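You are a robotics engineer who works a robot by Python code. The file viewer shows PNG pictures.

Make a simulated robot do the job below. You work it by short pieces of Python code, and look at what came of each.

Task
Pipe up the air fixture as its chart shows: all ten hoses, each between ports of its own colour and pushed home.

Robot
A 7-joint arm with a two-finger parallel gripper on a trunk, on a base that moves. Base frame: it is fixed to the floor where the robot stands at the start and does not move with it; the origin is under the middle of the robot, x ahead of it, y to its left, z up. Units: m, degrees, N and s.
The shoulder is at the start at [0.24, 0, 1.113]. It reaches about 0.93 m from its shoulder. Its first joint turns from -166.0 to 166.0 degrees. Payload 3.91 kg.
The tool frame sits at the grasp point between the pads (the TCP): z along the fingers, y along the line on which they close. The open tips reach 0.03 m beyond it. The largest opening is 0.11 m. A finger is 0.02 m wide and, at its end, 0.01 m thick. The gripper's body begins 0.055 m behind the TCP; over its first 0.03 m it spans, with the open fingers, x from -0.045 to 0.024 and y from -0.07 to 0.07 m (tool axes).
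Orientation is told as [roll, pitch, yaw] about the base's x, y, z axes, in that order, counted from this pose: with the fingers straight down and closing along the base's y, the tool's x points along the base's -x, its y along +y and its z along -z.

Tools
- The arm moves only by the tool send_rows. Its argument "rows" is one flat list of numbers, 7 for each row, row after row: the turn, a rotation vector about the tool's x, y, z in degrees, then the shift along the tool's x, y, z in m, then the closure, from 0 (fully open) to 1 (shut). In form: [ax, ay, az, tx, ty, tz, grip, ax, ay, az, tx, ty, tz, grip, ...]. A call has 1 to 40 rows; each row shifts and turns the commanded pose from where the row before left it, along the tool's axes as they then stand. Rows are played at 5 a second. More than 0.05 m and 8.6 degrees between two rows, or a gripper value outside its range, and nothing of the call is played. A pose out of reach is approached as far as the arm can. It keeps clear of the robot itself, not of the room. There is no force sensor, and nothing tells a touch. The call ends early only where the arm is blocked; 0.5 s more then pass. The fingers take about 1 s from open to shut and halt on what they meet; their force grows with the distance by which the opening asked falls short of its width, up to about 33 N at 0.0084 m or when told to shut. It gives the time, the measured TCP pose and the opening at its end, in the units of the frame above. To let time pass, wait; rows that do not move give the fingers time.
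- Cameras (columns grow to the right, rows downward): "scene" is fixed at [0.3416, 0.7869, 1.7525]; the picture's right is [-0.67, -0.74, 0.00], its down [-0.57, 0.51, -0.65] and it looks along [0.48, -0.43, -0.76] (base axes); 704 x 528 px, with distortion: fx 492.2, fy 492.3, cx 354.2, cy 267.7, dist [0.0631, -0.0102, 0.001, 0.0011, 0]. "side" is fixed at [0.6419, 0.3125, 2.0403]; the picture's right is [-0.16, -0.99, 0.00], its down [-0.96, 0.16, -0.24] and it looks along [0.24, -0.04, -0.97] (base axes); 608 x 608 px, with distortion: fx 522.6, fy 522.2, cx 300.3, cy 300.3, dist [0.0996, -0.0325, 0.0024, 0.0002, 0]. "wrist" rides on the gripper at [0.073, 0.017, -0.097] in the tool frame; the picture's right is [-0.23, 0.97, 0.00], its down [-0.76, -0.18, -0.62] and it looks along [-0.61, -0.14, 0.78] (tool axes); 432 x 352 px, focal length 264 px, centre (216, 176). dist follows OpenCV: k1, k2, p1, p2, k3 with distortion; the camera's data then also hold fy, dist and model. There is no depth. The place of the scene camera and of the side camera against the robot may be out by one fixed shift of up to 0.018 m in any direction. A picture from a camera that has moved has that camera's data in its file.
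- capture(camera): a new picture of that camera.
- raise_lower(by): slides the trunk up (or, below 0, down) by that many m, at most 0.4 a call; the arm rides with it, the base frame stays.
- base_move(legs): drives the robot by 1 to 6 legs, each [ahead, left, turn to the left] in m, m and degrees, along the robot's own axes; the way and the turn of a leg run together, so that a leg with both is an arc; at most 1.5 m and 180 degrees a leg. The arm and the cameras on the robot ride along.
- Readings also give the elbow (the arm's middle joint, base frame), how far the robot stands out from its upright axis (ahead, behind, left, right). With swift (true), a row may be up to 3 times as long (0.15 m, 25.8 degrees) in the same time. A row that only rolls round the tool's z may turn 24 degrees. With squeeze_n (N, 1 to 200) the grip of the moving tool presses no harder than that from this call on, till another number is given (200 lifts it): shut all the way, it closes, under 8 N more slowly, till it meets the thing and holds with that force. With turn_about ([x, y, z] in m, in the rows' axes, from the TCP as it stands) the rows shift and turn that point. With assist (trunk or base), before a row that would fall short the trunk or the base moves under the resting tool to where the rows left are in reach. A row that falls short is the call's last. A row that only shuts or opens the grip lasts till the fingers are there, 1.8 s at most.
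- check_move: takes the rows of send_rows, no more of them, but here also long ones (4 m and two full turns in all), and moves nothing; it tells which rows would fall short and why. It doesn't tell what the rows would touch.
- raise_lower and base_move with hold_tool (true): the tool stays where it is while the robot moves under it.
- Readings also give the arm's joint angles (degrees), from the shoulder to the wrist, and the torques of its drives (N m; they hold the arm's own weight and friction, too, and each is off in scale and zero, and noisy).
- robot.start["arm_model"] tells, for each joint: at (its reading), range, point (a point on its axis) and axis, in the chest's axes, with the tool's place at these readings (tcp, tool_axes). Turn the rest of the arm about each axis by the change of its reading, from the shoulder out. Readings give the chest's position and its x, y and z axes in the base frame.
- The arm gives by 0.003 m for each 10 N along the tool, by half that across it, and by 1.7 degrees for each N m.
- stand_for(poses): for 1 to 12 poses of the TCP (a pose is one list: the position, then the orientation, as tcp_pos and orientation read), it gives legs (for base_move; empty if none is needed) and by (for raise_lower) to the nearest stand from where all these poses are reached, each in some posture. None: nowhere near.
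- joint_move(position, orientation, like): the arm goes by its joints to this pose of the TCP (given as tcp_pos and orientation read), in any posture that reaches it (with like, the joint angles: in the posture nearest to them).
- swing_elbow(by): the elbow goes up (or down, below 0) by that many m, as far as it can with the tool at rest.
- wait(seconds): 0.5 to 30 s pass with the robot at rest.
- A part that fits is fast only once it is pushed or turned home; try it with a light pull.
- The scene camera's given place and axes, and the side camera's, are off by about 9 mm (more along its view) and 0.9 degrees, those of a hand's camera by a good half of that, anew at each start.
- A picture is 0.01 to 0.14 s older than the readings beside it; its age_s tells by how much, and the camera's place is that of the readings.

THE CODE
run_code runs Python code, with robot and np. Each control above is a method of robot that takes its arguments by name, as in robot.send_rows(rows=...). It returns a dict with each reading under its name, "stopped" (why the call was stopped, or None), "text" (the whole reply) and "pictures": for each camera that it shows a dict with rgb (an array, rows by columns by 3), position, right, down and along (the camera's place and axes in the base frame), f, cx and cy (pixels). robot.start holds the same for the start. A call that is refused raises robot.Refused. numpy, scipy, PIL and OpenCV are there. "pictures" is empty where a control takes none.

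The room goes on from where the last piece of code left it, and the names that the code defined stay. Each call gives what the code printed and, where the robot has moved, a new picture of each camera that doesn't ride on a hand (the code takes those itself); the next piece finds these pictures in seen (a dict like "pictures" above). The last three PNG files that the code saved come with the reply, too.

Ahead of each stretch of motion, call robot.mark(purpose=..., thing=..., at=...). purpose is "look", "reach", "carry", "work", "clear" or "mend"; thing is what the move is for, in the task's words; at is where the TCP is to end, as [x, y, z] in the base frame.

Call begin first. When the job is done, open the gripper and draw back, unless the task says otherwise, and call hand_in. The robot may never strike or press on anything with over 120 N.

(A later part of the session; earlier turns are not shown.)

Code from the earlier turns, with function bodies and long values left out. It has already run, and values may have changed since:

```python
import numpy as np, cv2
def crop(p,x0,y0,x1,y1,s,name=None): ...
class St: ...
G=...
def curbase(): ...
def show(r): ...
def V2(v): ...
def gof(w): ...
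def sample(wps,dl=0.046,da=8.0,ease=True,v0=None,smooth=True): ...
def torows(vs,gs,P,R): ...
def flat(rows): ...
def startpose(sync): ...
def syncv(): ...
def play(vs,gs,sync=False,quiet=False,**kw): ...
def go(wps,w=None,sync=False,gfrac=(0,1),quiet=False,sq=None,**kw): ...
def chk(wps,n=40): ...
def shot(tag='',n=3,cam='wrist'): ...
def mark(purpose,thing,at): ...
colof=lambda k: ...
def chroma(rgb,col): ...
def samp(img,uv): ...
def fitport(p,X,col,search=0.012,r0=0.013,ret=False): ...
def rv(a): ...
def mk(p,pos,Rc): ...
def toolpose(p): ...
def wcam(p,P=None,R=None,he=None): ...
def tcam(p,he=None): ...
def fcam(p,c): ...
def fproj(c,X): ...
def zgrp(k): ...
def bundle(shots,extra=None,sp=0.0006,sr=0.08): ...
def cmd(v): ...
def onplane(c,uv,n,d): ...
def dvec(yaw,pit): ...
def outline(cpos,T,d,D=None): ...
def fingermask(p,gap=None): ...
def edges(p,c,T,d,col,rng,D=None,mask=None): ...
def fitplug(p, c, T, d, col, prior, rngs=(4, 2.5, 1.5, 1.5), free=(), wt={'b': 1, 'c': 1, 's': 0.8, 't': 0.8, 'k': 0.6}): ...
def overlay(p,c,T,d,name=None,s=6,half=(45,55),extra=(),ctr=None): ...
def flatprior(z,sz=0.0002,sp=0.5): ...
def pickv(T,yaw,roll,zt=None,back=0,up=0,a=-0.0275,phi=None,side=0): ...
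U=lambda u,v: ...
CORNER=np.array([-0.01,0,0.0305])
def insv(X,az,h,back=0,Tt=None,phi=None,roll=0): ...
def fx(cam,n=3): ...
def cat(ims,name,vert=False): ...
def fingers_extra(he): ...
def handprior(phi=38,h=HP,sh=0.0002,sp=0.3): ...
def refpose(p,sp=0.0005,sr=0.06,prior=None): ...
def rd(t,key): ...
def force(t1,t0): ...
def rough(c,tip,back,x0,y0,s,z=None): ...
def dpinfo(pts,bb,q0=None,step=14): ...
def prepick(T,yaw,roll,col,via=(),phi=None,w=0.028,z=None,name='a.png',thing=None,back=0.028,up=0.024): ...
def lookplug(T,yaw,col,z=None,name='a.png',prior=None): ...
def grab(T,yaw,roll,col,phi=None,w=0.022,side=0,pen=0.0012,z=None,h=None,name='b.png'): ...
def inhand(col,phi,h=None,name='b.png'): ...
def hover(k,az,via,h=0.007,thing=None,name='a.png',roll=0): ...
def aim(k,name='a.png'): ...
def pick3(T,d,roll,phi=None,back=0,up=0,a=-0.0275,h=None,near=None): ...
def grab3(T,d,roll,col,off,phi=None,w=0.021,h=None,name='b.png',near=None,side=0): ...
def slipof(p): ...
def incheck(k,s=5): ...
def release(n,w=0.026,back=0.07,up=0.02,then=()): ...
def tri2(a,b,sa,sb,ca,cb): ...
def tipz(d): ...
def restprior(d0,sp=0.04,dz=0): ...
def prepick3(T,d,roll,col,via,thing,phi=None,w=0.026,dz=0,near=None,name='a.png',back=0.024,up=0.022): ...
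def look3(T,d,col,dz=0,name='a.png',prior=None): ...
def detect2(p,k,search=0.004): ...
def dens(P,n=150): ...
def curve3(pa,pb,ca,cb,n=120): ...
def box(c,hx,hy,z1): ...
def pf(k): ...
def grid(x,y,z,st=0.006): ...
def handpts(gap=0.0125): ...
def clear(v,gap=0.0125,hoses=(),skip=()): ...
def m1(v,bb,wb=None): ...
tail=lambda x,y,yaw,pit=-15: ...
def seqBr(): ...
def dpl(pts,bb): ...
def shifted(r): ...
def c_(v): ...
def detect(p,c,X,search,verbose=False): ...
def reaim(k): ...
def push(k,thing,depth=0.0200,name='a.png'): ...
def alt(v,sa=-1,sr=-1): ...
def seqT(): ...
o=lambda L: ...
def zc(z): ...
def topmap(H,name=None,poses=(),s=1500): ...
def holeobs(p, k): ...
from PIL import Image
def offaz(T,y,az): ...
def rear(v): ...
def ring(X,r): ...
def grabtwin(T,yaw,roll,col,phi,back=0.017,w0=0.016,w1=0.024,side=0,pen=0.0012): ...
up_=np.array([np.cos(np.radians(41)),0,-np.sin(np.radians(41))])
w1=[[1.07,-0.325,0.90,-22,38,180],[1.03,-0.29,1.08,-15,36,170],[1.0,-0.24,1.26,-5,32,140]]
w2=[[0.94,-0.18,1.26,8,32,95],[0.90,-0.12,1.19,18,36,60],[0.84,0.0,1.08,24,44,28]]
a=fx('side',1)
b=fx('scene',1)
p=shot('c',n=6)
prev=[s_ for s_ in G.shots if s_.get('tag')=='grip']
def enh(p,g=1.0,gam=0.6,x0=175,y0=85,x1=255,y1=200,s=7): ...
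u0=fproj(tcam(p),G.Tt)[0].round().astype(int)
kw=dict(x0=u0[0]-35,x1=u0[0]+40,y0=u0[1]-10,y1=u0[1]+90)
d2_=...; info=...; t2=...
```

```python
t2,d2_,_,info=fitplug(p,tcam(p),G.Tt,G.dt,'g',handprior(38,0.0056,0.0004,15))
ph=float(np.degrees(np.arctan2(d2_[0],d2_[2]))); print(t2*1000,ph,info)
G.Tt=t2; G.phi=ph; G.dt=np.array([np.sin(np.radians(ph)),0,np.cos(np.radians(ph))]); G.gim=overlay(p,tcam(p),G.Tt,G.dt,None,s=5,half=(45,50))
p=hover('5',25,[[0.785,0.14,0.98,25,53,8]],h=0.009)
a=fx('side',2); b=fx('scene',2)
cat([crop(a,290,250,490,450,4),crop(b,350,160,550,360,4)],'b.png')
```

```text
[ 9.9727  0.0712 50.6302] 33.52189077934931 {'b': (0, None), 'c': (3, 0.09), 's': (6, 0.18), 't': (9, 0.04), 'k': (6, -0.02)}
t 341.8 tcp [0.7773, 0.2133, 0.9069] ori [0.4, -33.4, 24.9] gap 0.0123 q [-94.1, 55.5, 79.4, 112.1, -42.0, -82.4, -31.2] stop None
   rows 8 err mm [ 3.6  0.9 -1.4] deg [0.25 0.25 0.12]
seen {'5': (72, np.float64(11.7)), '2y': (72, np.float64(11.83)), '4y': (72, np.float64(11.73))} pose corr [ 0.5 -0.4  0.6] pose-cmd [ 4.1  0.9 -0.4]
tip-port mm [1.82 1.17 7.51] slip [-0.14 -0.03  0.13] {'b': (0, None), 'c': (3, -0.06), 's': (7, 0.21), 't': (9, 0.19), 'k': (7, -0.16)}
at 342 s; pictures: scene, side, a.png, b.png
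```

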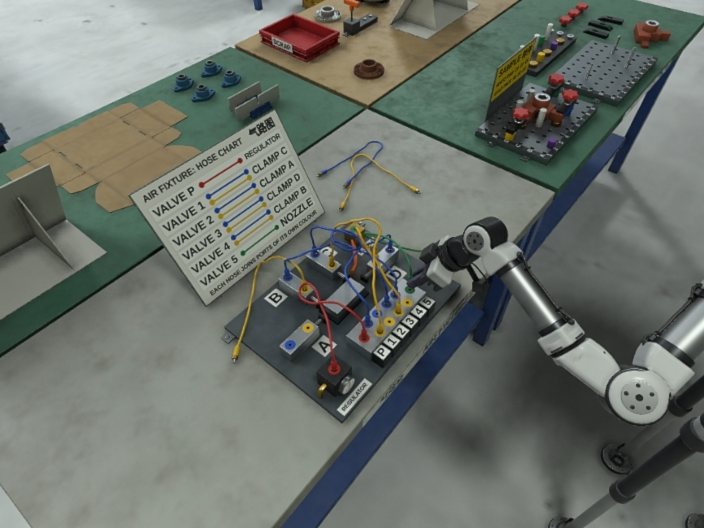

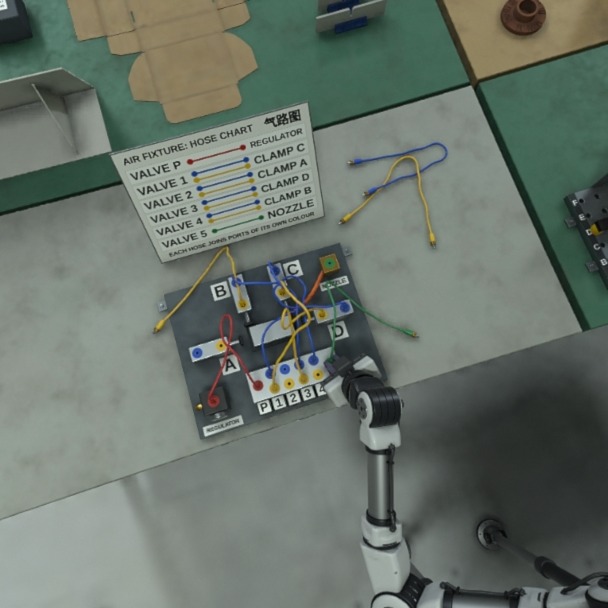

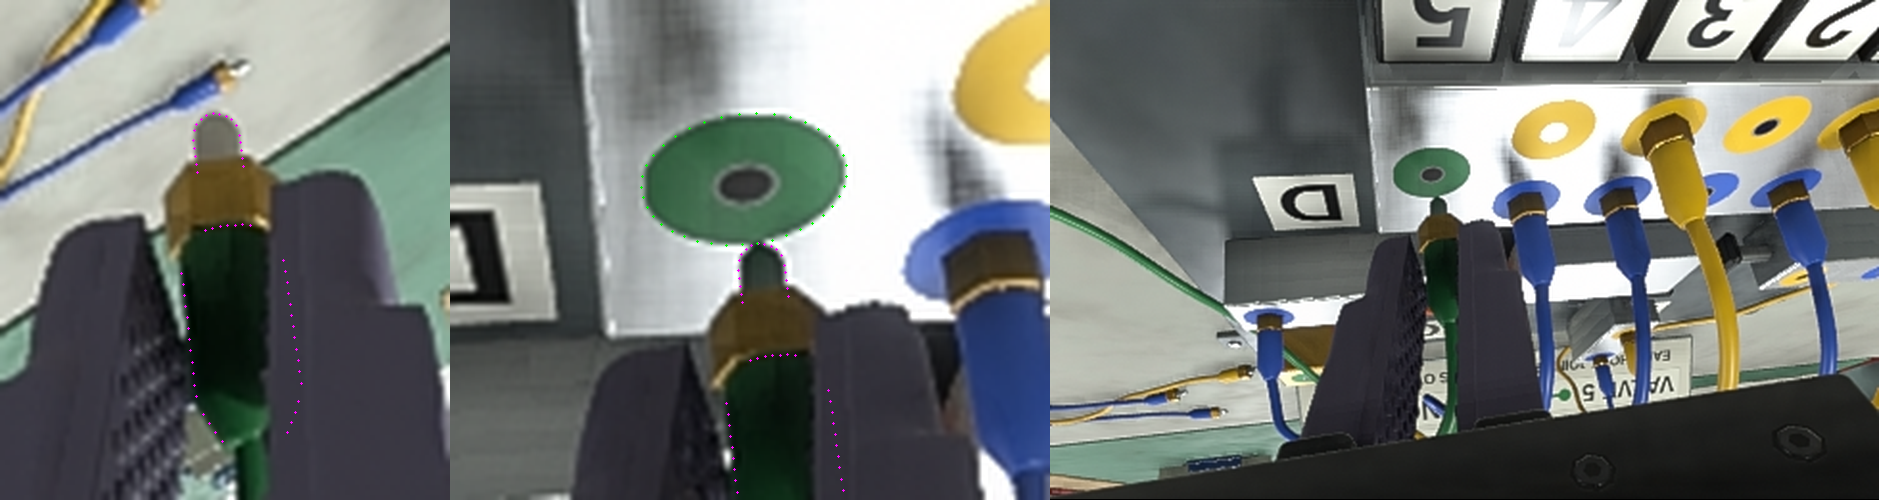

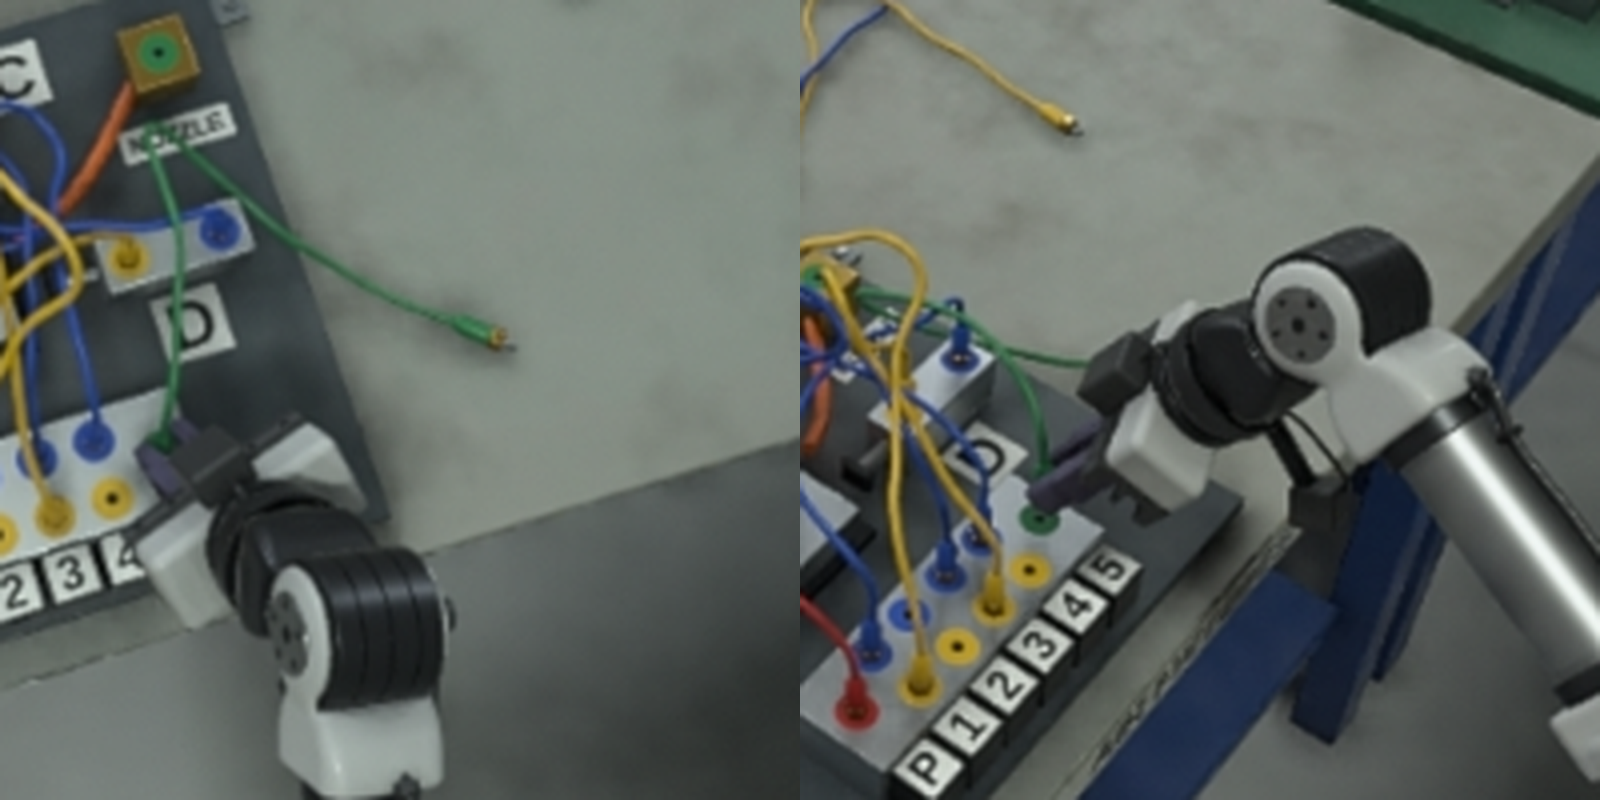

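```python
ok=push('5','green plug into valve 5'); print(ok,G.done)
```

```text
slip reading before 0.1 bias -1.5
  seen 3 tip-port mm [-0.27 -0.05 -9.64] slip mm 0.0 F [-0.8 -2.6 26.4] gap 0.0123
  hand at -9.64
  seen 3 tip-port mm [-0.53 -0.11 -9.5 ] slip mm -0.2 F [ 3.3  2.8 -3.8] gap 0.0123
t 344.4 tcp [0.7757, 0.2126, 0.8897] ori [0.6, -33.4, 24.8] gap 0.0123 q [-95.1, 53.5, 80.9, 112.0, -39.9, -81.4, -30.5] stop None
  hand at -9.70
True {'Bb', 'Cy', '1y', 'Db', '3b', 'Dy', '3y', '5', 'P', 'By', '1b', '4b', 'R', 'Cb'}
at 344 s; pictures: scene, side, a.png
```

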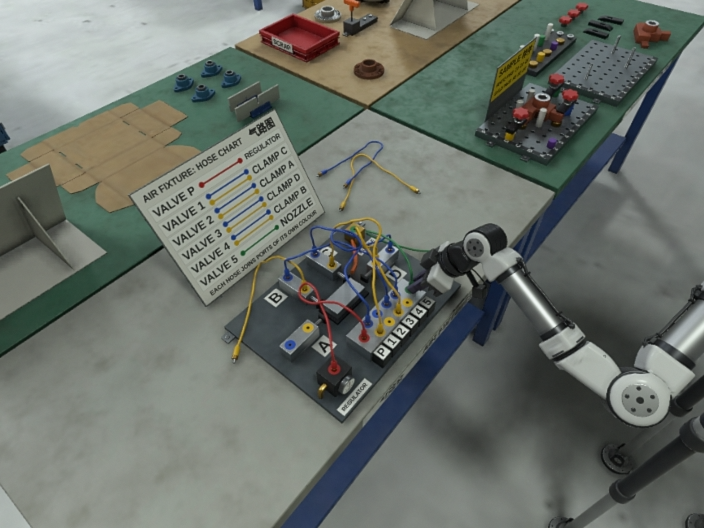

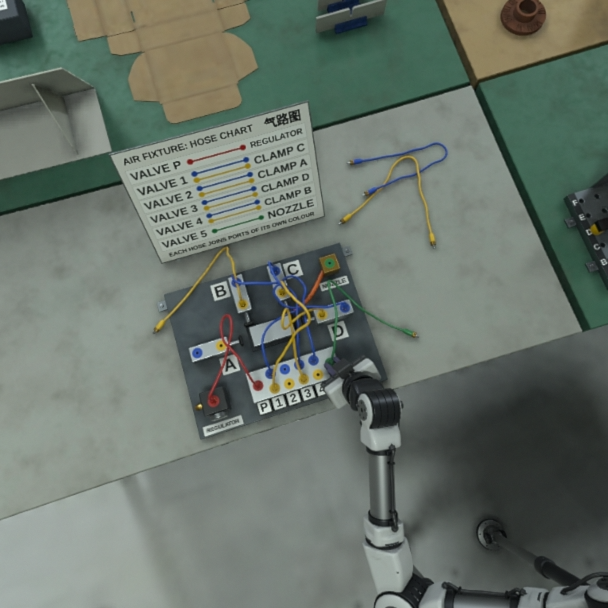

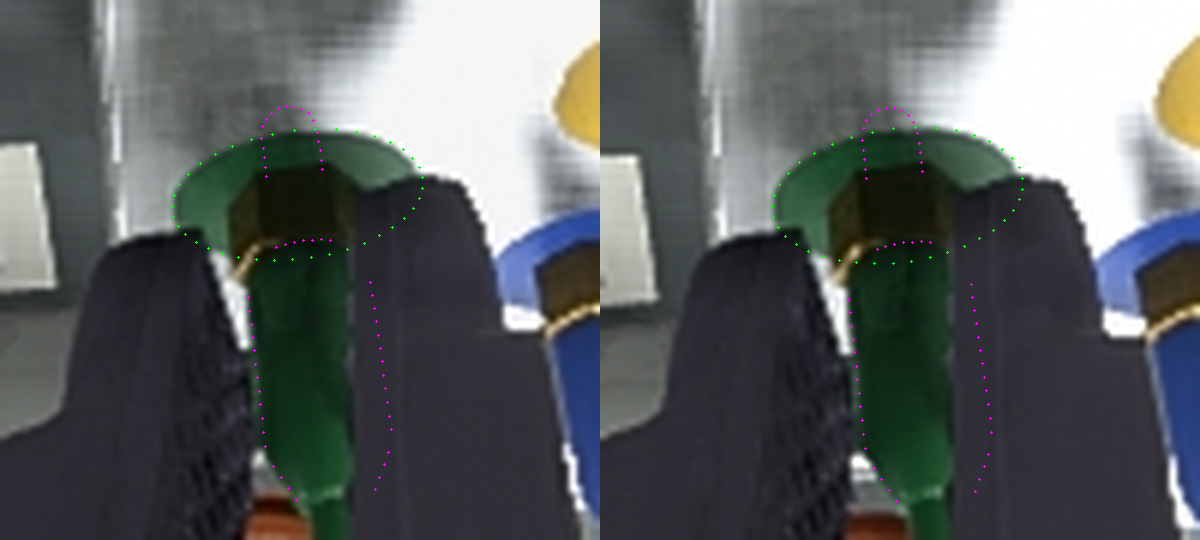

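```python
vn=G.v0+[0,0,G.n,0,0,0]; z_=V2(vn)[1][:,2]
mark('clear','green plug in valve 5',vn[:3]-0.065*z_+[0,0,0.02])
release(G.n,w=0.024,back=0.065,up=0.02)
a=fx('side',4); b=fx('scene',4)
cat([crop(a,370,300,430,360,12),crop(b,380,215,470,275,8)],'b.png')
```

```text
t 346.5 tcp [0.7433, 0.197, 0.9641] ori [0.0, -33.6, 25.1] gap 0.0244 q [-96.9, 58.2, 75.5, 121.2, -47.2, -89.8, -34.1] stop None
   rows 6 err mm [3.9 1.  0.2] deg [ 0.03 -0.07  0.1 ]
at 347 s; pictures: scene, side, b.png
```

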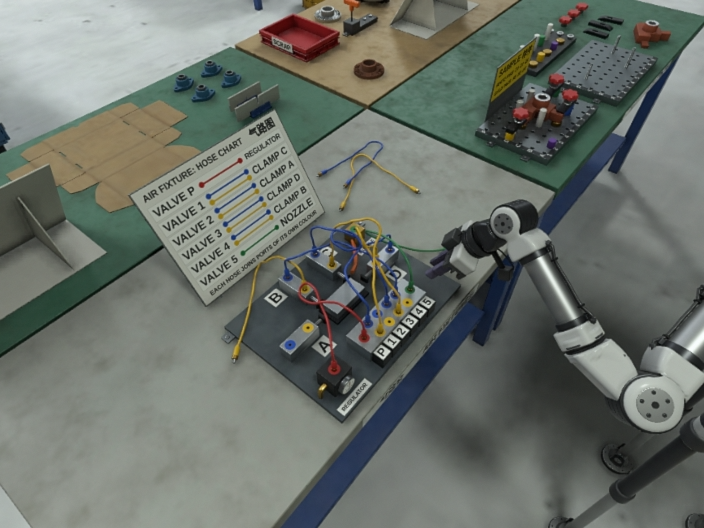

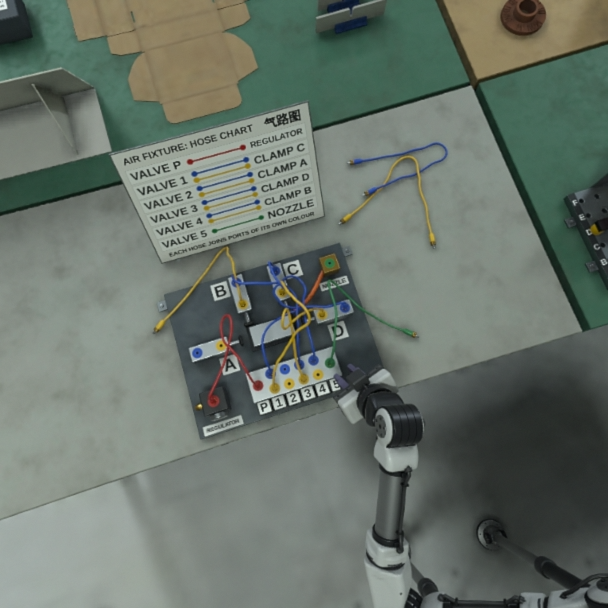

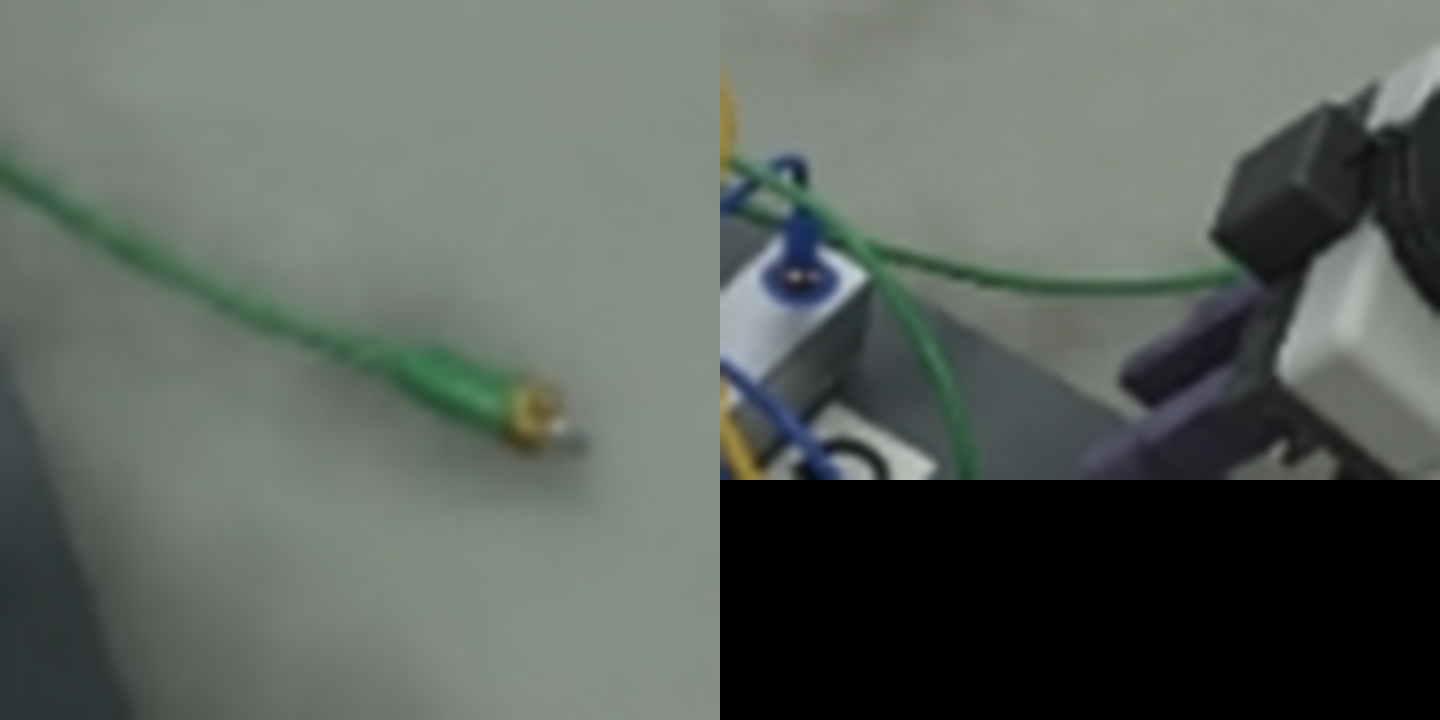

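```python
TG,yG=rough(a,(588,445),(388,358),370,300,12); print(TG,yG)
w1=[[0.78,0.08,1.03,-5,58,-55],[0.87,0.05,0.99,-75,55,-145]]
for az,ph in ((yG,40),(yG,44),(yG+5,42)):
    print(az,ph,chk(w1+[cmd(pickv(offaz(TG,yG,az),az,-180,phi=ph,back=0.028,up=0.024)),cmd(pickv(offaz(TG,yG,az),az,-180,phi=ph,up=-0.001))])[0][:260],clear(pickv(offaz(TG,yG,az),az,-180,phi=ph),0.026))
for bx in (0.083,0.14,0.2,0.26):
    print(bx,[(by,round(m1(pickv(TG,yG,-180,phi=42),(bx,by,1,1.164))),round(m1(pickv(TG,yG,-180,phi=42,back=0.028,up=0.024),(bx,by,1,1.164))),round(m1(insv(G.X['N'],70,0.02),(bx,by,1,1.164)))) for by in (-0.18,-0.12,-0.05,0.02,0.1)])
```

```text
[ 0.825  -0.0033  0.8058] -124.00976142895038
-124.00976142895038 40 every row is in reach {'fing': '0 bench', 'body': '10 Db', 'cam': '102 Db', 'wrist': '2 Db'}
-124.00976142895038 44 every row is in reach {'fing': '0 bench', 'body': '15 Db', 'cam': '113 Db', 'wrist': '11 Db'}
-119.00976142895038 42 every row is in reach {'fing': '0 bench', 'body': '13 Db', 'cam': '108 Db', 'wrist': '5 Db'}
0.083 [(-0.18, -99, -99, 40), (-0.12, 16, 9, 36), (-0.05, 22, 19, 34), (0.02, 28, 23, 31), (0.1, 31, 27, 31)]
0.14 [(-0.18, 19, 13, 35), (-0.12, 24, 19, 34), (-0.05, 28, 23, 30), (0.02, 30, 29, 28), (0.1, 37, 33, 28)]
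0.2 [(-0.18, 22, 20, 33), (-0.12, 27, 25, 32), (-0.05, 32, 28, 27), (0.02, 34, 31, 26), (0.1, 41, 38, 26)]
0.26 [(-0.18, 26, 22, 32), (-0.12, 28, 28, 30), (-0.05, 34, 31, 25), (0.02, 37, 34, 24), (0.1, 37, 40, 24)]
at 347 s; pictures: scene, side
```

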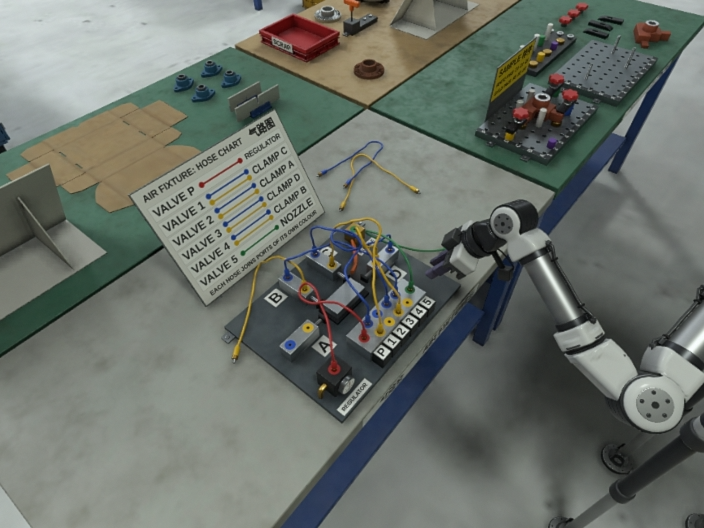

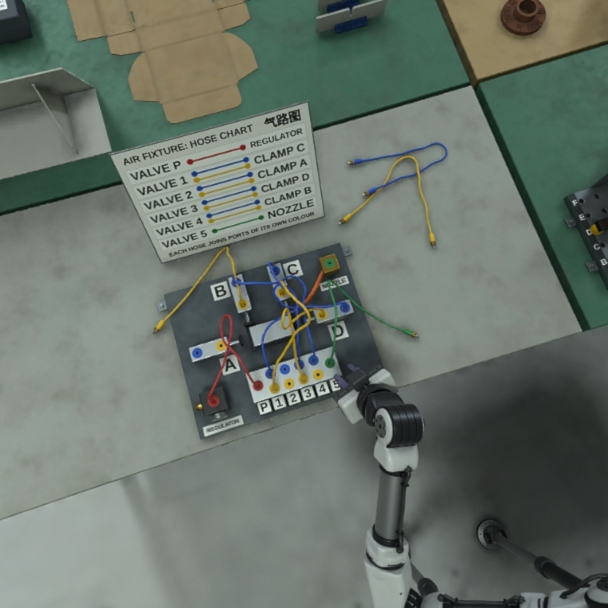

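```python
HD=np.array([[0.9155,0.1623,0.882],[0.9155,0.164,0.90],[0.917,0.175,0.912],[0.915,0.2,0.912],[0.915,0.23,0.915]])
HDd=dens(HD,40) if False else np.vstack([np.linspace(HD[i],HD[i+1],8) for i in range(4)])
for az,ph in ((yG,46),(yG,49),(yG-4,46),(yG-4,49),(yG,52)):
    vv=pickv(offaz(TG,yG,az),az,-180,phi=ph,up=-0.001)
    print(round(az),ph,chk(w1+[cmd(pickv(offaz(TG,yG,az),az,-180,phi=ph,back=0.02,up=0.024)),cmd(vv)])[0][:100],clear(vv,0.026,hoses=[HDd]))
    s_,c__=np.sin(np.radians(ph)),np.cos(np.radians(ph)); Tt=CORNER+np.array([c__,0,-s_])*0.0057+np.array([s_,0,c__])*0.028
    print('    N',clear(insv(G.X['N'],78,-0.011,Tt=Tt,phi=ph),hoses=[HDd]),round(m1(insv(G.X['N'],78,0.02,Tt=Tt,phi=ph),curbase())))
```

```text
-124 46 every row is in reach {'fing': '-1 bench h0:115', 'body': '18 Db h0:26', 'cam': '118 box9 h0:113', 'wrist': '15 Db h0:10'}
    N {'fing': '3 box3 h0:86', 'body': '51 Db h0:54', 'cam': '66 bench h0:117', 'wrist': '113 Db h0:125'} 35
-124 49 every row is in reach {'fing': '-1 bench h0:118', 'body': '25 Db h0:31', 'cam': '121 box9 h0:122', 'wrist': '24 Db h0:20'}
    N {'fing': '2 box3 h0:86', 'body': '50 Db h0:54', 'cam': '58 bench h0:118', 'wrist': '112 Db h0:125'} 35
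-128 46 every row is in reach {'fing': '-1 bench h0:114', 'body': '17 Db h0:29', 'cam': '117 Db h0:112', 'wrist': '18 Db h0:14'}
    N {'fing': '3 box3 h0:86', 'body': '51 Db h0:54', 'cam': '66 bench h0:117', 'wrist': '113 Db h0:125'} 35
-128 49 every row is in reach {'fing': '-1 bench h0:116', 'body': '24 Db h0:33', 'cam': '120 box9 h0:121', 'wrist': '26 Db h0:23'}
    N {'fing': '2 box3 h0:86', 'body': '50 Db h0:54', 'cam': '58 bench h0:118', 'wrist': '112 Db h0:125'} 35
-124 52 every row is in reach {'fing': '-1 bench h0:120', 'body': '33 Db h0:37', 'cam': '123 box9 h0:131', 'wrist': '32 Db h0:30'}
    N {'fing': '1 box3 h0:86', 'body': '50 Db h0:54', 'cam': '50 bench h0:119', 'wrist': '107 bench h0:125'} 34
at 347 s; pictures: scene, side
```

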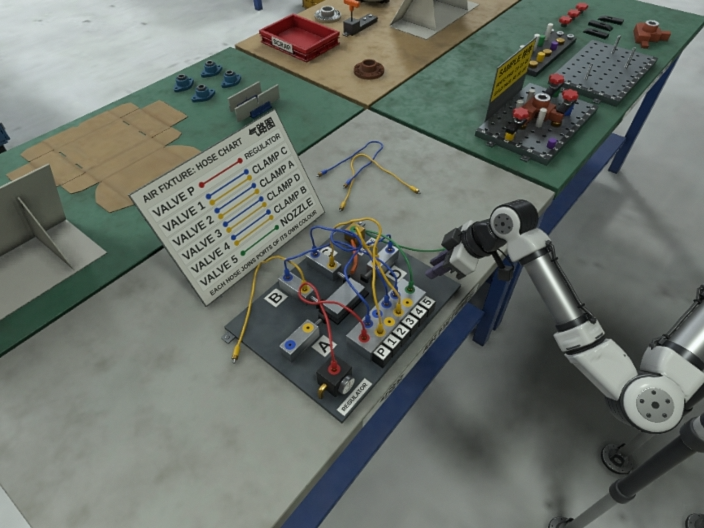

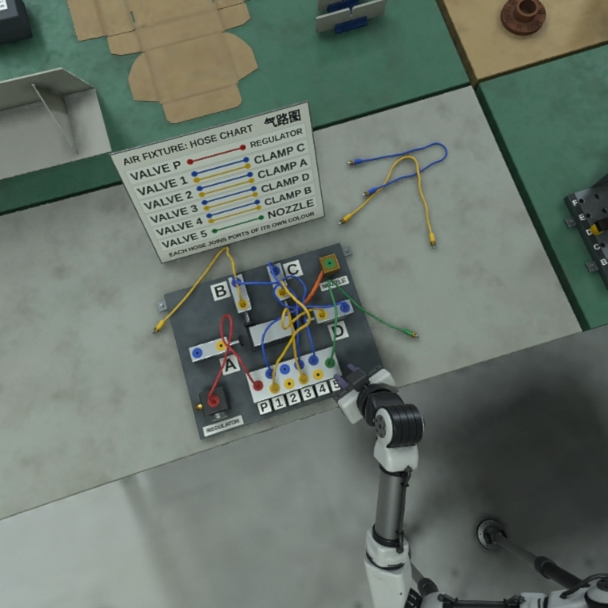

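```python
res=prepick(TG,yG,-180,'g',via=w1,phi=47,w=0.028,thing='green hose, free end',back=0.022,up=0.024); print(G.r['elbow'])
```

```text
t 350.7 tcp [0.8607, 0.0516, 0.8527] ori [0.3, 43.0, 56.3] gap 0.0306 q [-44.7, 70.2, 75.7, 41.6, -100.8, -110.9, -55.9] stop None
   rows 17 err mm [2.4 2.7 0.5] deg [0.12 0.18 0.11]
plug [ 0.8232 -0.0037  0.8054] yaw -123.1 {'b': (24, 0.01), 'c': (8, 0.15), 's': (9, -0.08), 't': (9, 0.14), 'k': (7, -0.13)} | free fit z 0.8052 pitch -1.9 | pose-cmd [2.3 2.4 0.5]
[0.5849, 0.1039, 1.0503]
at 351 s; pictures: scene, side, a.png
```

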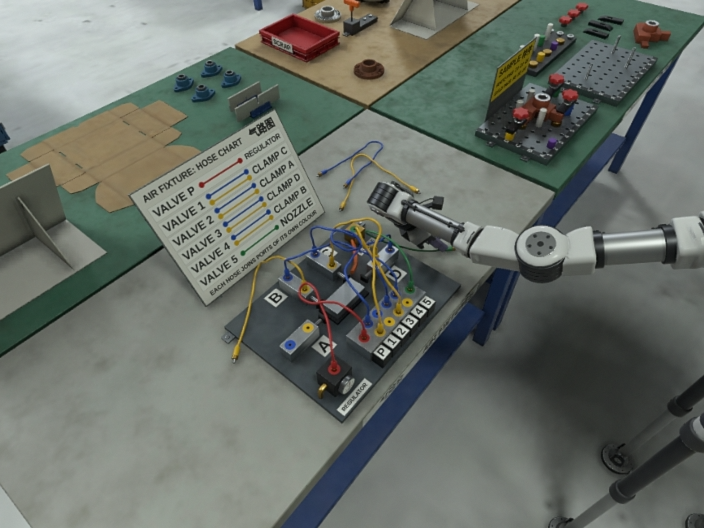

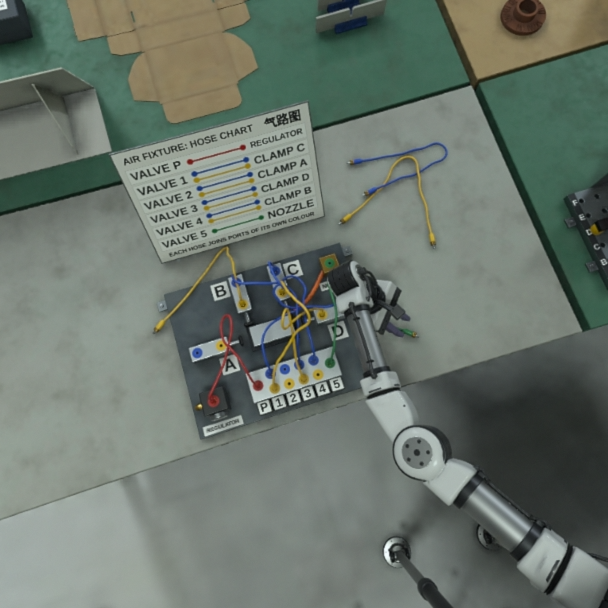

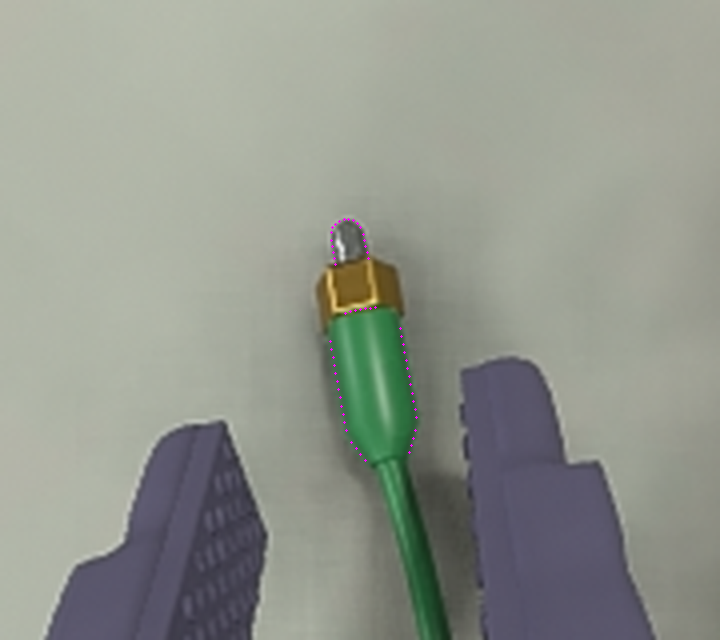

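```python
ok=grab(res[0]-0.0008*dvec(np.radians(res[1]),0),res[1],-180,'g',phi=47); print(ok)
p=G.grip; up_=np.array([np.cos(np.radians(47)),0,-np.sin(np.radians(47))])
t2,d2_,_,info=fitplug(p,tcam(p),G.Tt,G.dt,'g',handprior(47,0.0057,0.0006,6)); print(t2*1000,'free h %.2f phi %.1f'%((t2-0.028*d2_-CORNER)@up_*1000,np.degrees(np.arctan2(d2_[0],d2_[2]))),info)
w1=[[0.85,0.025,0.90,-120,48,-180],[0.89,0.02,1.0,-80,58,-140],[0.95,0.03,1.03,5,58,-60],[0.995,0.10,0.98,62,45,-18]]
print(chk(w1+[cmd(insv(G.X['N'],74,0.03)),cmd(insv(G.X['N'],74,-0.021))])[0])
for v in w1: print(rear(v).round(2))
```

```text
t 352.5 tcp [0.8465, 0.029, 0.8283] ori [0.2, 42.9, 56.8] gap 0.0123 q [-48.0, 66.2, 76.1, 49.9, -99.6, -108.2, -60.5] stop None
   rows 6 err mm [2.8 0.1 1. ] deg [ 0.16  0.07 -0.19]
in hand [13.885  -0.0812 45.2968] a 27.6 dy 0.001 {'b': (0, None), 'c': (4, -0.04), 's': (9, -0.07), 't': (9, 0.19), 'k': (6, -0.44)} gap 0.0123 pose-cmd [ 3.3 -0.1  1.5] corner z 0.7996
True
[13.5192 -0.1693 45.8589] free h 5.70 phi 45.2 {'b': (0, None), 'c': (4, 0.0), 's': (9, -0.1), 't': (9, 0.04), 'k': (7, -0.06)}
every row is in reach
[0.5  0.87 0.02]
[0.32 0.91 0.28]
[-0.11  0.63  0.77]
[-0.2   0.11  0.97]
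at 353 s; pictures: scene, side, b.png
```

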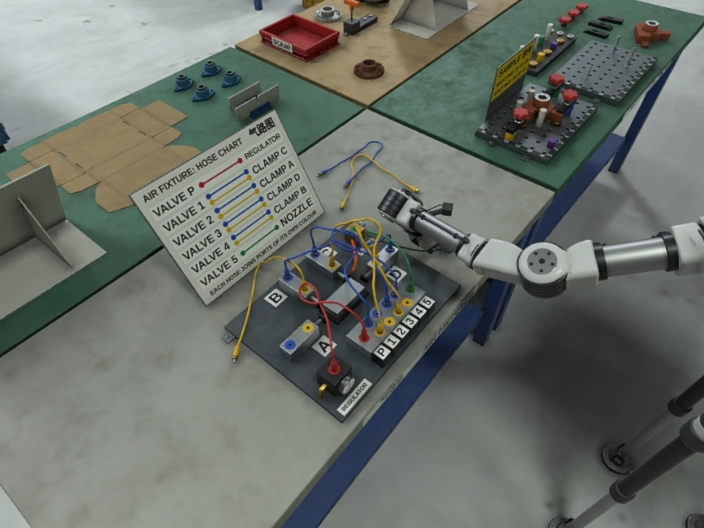

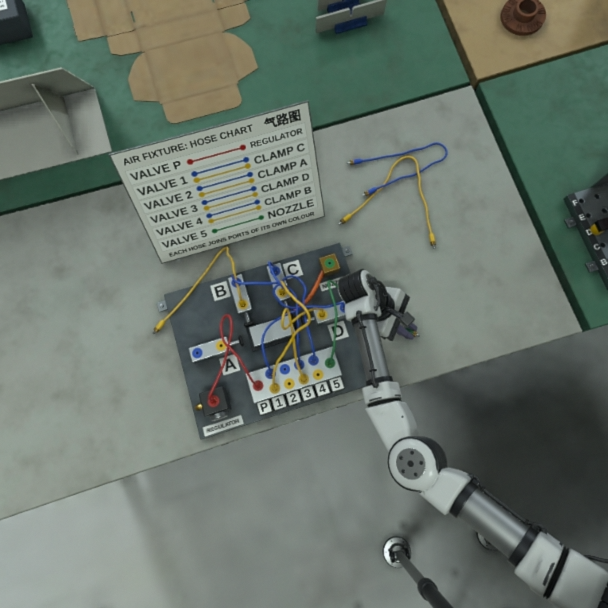

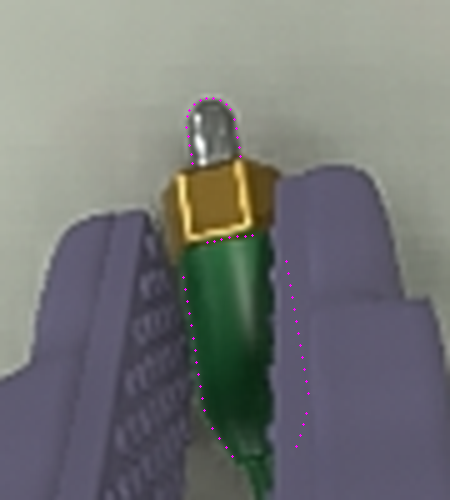

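```python
def setfit(p,t2,d2_):
    ph=float(np.degrees(np.arctan2(d2_[0],d2_[2]))); G.Tt=t2; G.phi=ph; G.dt=np.array([np.sin(np.radians(ph)),0,np.cos(np.radians(ph))]); G.gim=overlay(p,tcam(p),G.Tt,G.dt,None,s=5,half=(45,50))
setfit(p,t2,d2_)
p=hover('N',74,w1,h=0.009,thing='green hose to the nozzle')
a=fx('side',2); b=fx('scene',2)
cat([crop(a,250,200,450,400,4),crop(b,290,160,490,360,4)],'b.png')
```

```text
t 357.1 tcp [1.0222, 0.1583, 0.8984] ori [0.0, -45.0, 74.1] gap 0.0123 q [-35.1, 84.2, 101.8, 49.0, -47.3, -79.2, -97.2] stop None
   rows 20 err mm [0.8 2.7 0.4] deg [-0.17  0.05  0.1 ]
seen {'N': (52, np.float64(12.0))} pose corr [ 0.9 -0.6 -0.5] pose-cmd [2.7 1.8 0.2]
tip-port mm [0.65 1.61 8.14] slip [-0.05 -0.03 -0.12] {'b': (0, None), 'c': (3, 0.04), 's': (10, 0.11), 't': (9, -0.04), 'k': (7, 0.14)}
at 357 s; pictures: scene, side, a.png, b.png
```

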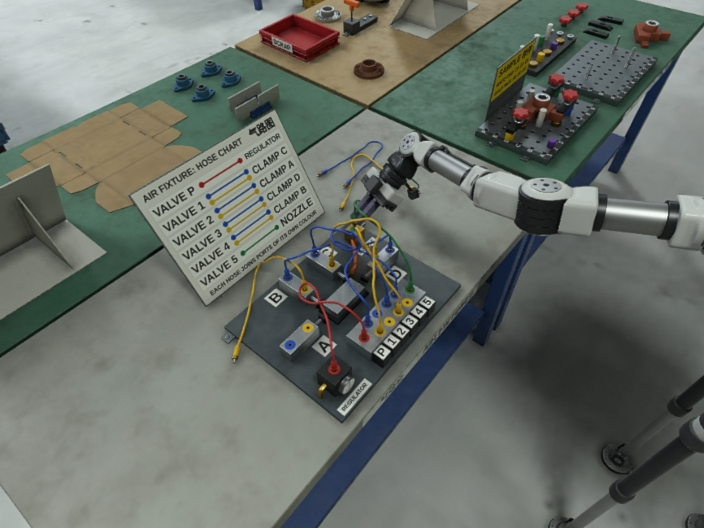

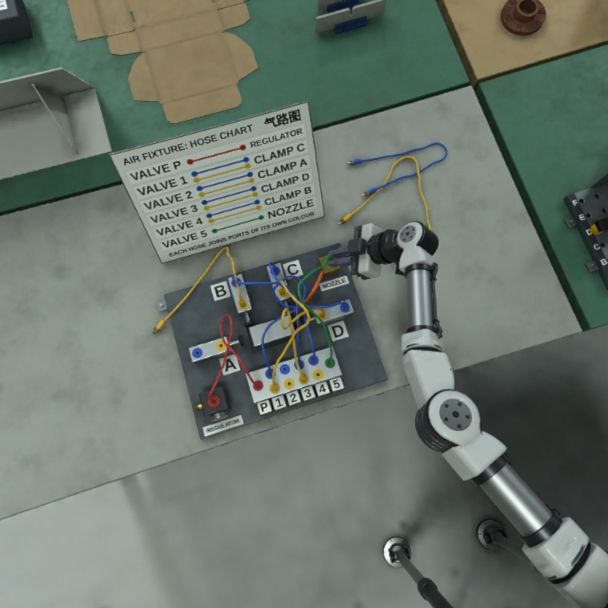

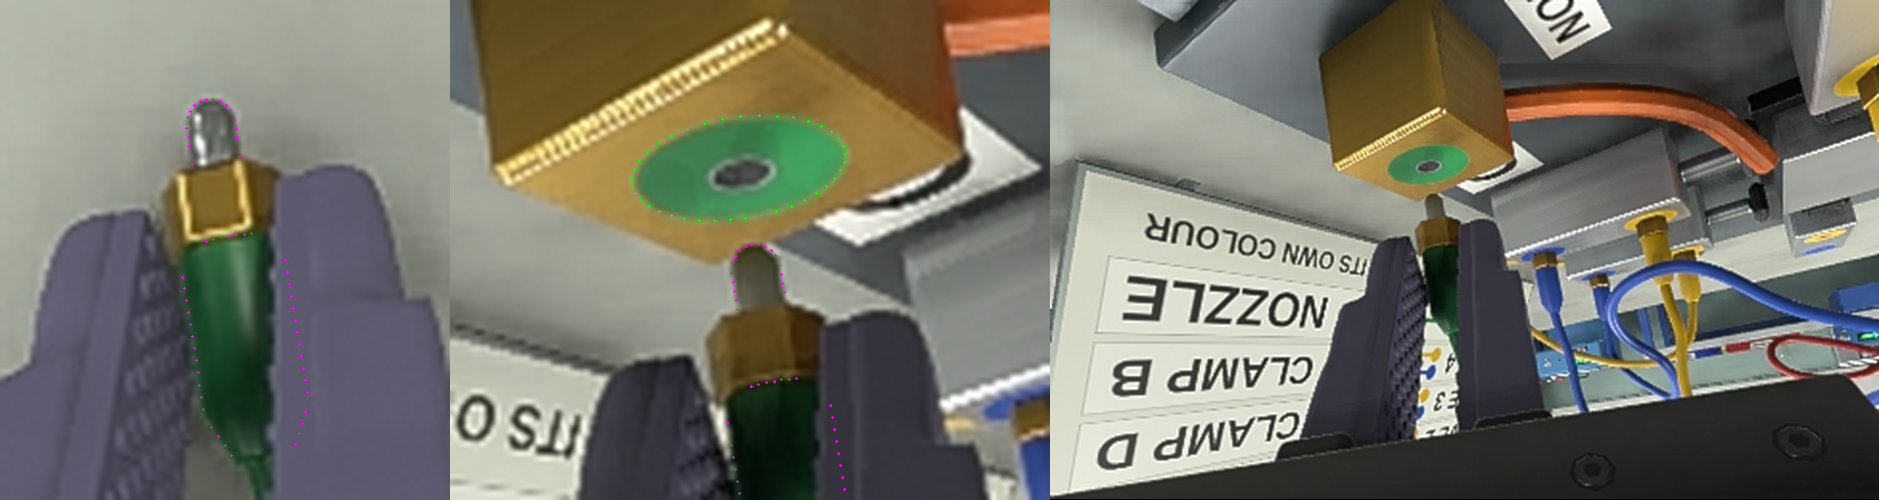

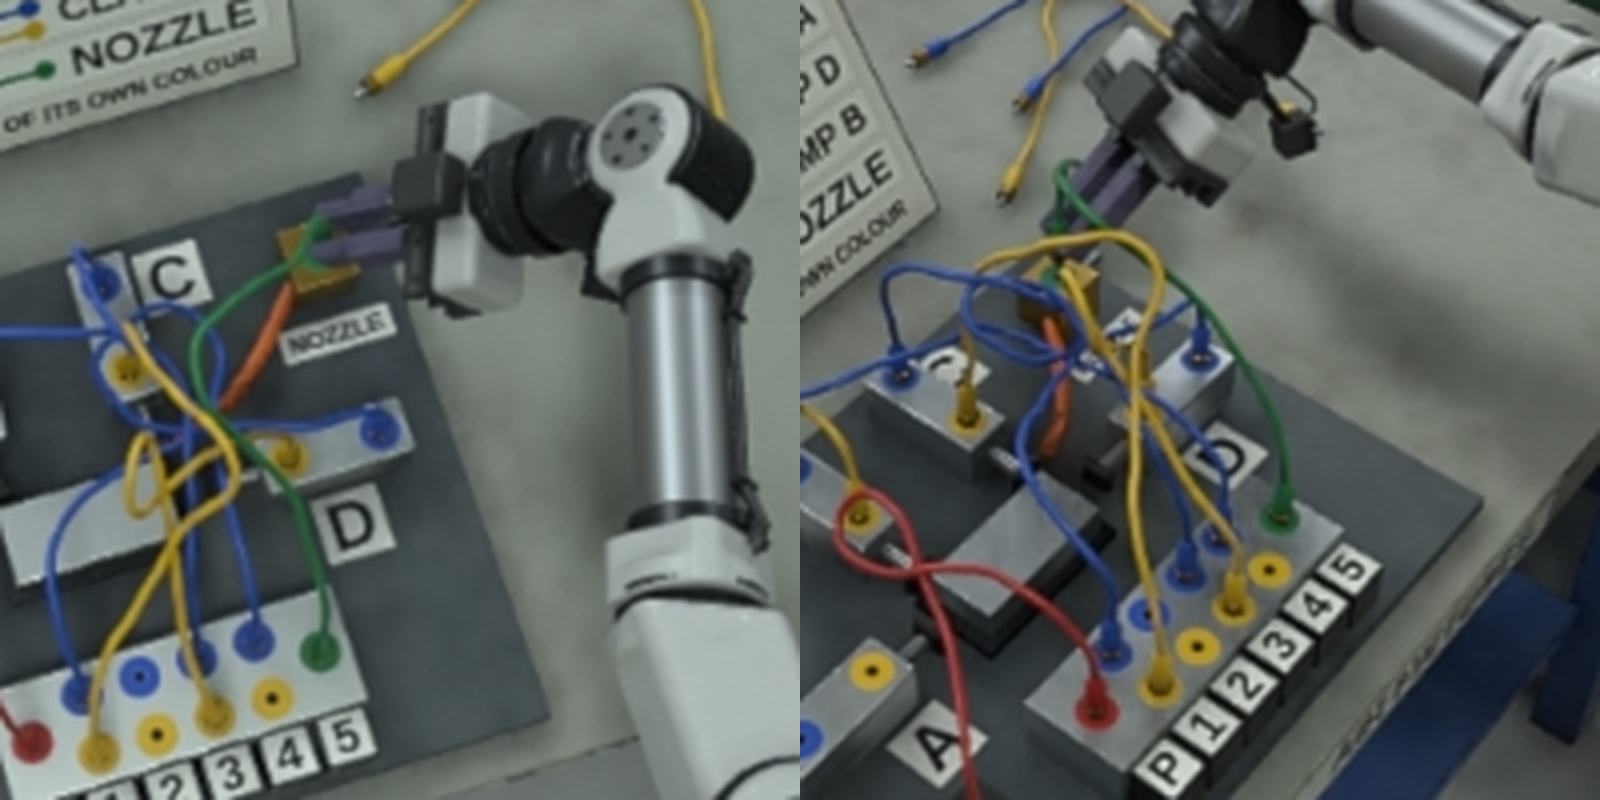

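```python
ok=push('N','green plug into the nozzle'); print(ok,G.done)
```

```text
slip reading before -0.2 bias -1.1
  seen 1 tip-port mm [ 1.58 -0.7  -0.76] slip mm -1.7 F [-5.9 -3.9 33.7] gap 0.0124
  hand at -2.45
NOT HOME
False {'Bb', 'Cy', '1y', 'Db', '3b', 'Dy', '3y', '5', 'P', 'By', '1b', '4b', 'R', 'Cb'}
at 359 s; pictures: scene, side, a.png
```

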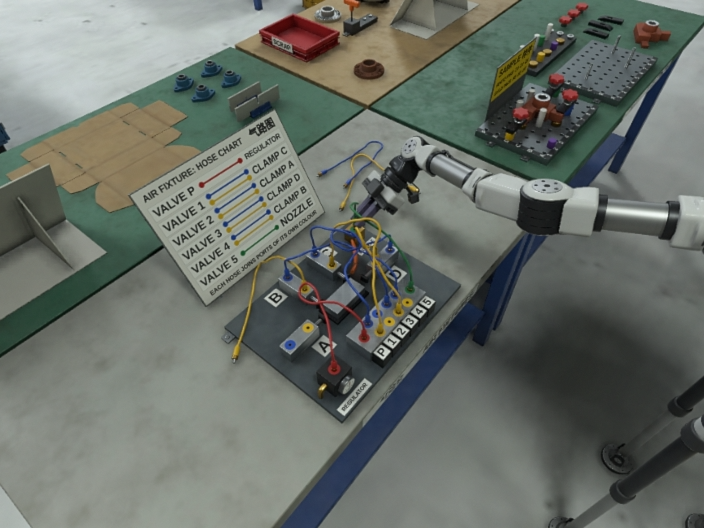

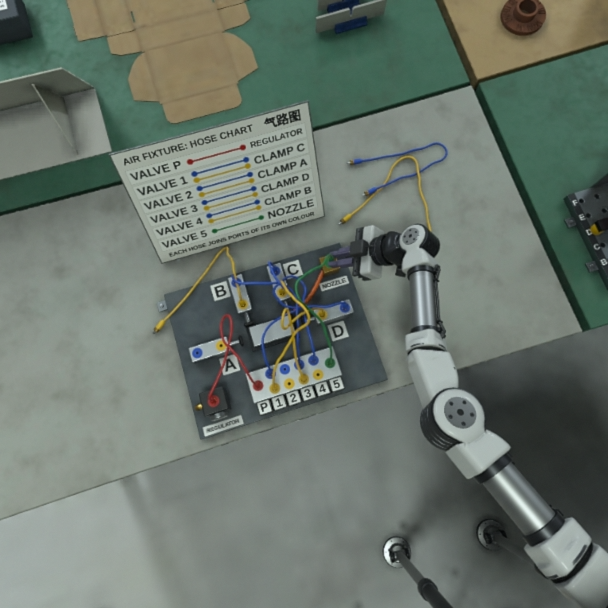

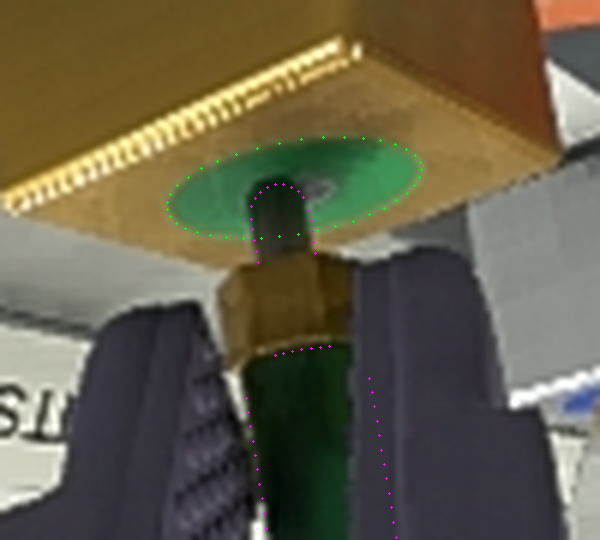

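```python
mark('mend','green plug into the nozzle',G.v0[:3]+G.off)
v0=G.v0.copy(); v0[:2]-=[0.0014,-0.0006]
play([G.v0+[0,0,-0.008,0,0,0],G.v0+[0,0,0.0,0,0,0],v0+[0,0,0.005,0,0,0],v0+[0,0,0.0035,0,0,0],v0+[0,0,0.0015,0,0,0]],[1]*5)
p=shot('c',n=4)
t2,d2_,_,info=fitplug(p,tcam(p),G.Tt-0.0015*G.dt,G.dt,'g',handprior(G.phi,0.0057,0.0004,3)); print((t2-G.Tt)*1000,'phi %.1f'%np.degrees(np.arctan2(d2_[0],d2_[2])),d2_[1],info)
setfit(p,t2,d2_); p=aim('N')
```

```text
t 360.5 tcp [1.0234, 0.1558, 0.8894] ori [0.6, -45.1, 73.6] gap 0.0123 q [-34.6, 82.9, 100.8, 48.0, -45.7, -79.2, -96.8] stop None
   rows 5 err mm [ 4.1  1.2 -0.9] deg [0.04 0.43 0.03]
[ 0.5905  0.1414 -2.9059] phi 50.2 0.004623468165999539 {'b': (0, None), 'c': (3, -0.09), 's': (10, 0.21), 't': (9, -0.04), 'k': (6, 0.08)}
seen {'N': (62, np.float64(11.81))} pose corr [0.5 0.  0.5] pose-cmd [5.  0.8 0.1]
tip-port mm [-0.13 -2.46  2.07] slip [ 0.02 -0.    0.01] {'b': (0, None), 'c': (3, -0.1), 's': (10, 0.21), 't': (9, -0.02), 'k': (6, 0.03)}
at 361 s; pictures: scene, side, a.png
```

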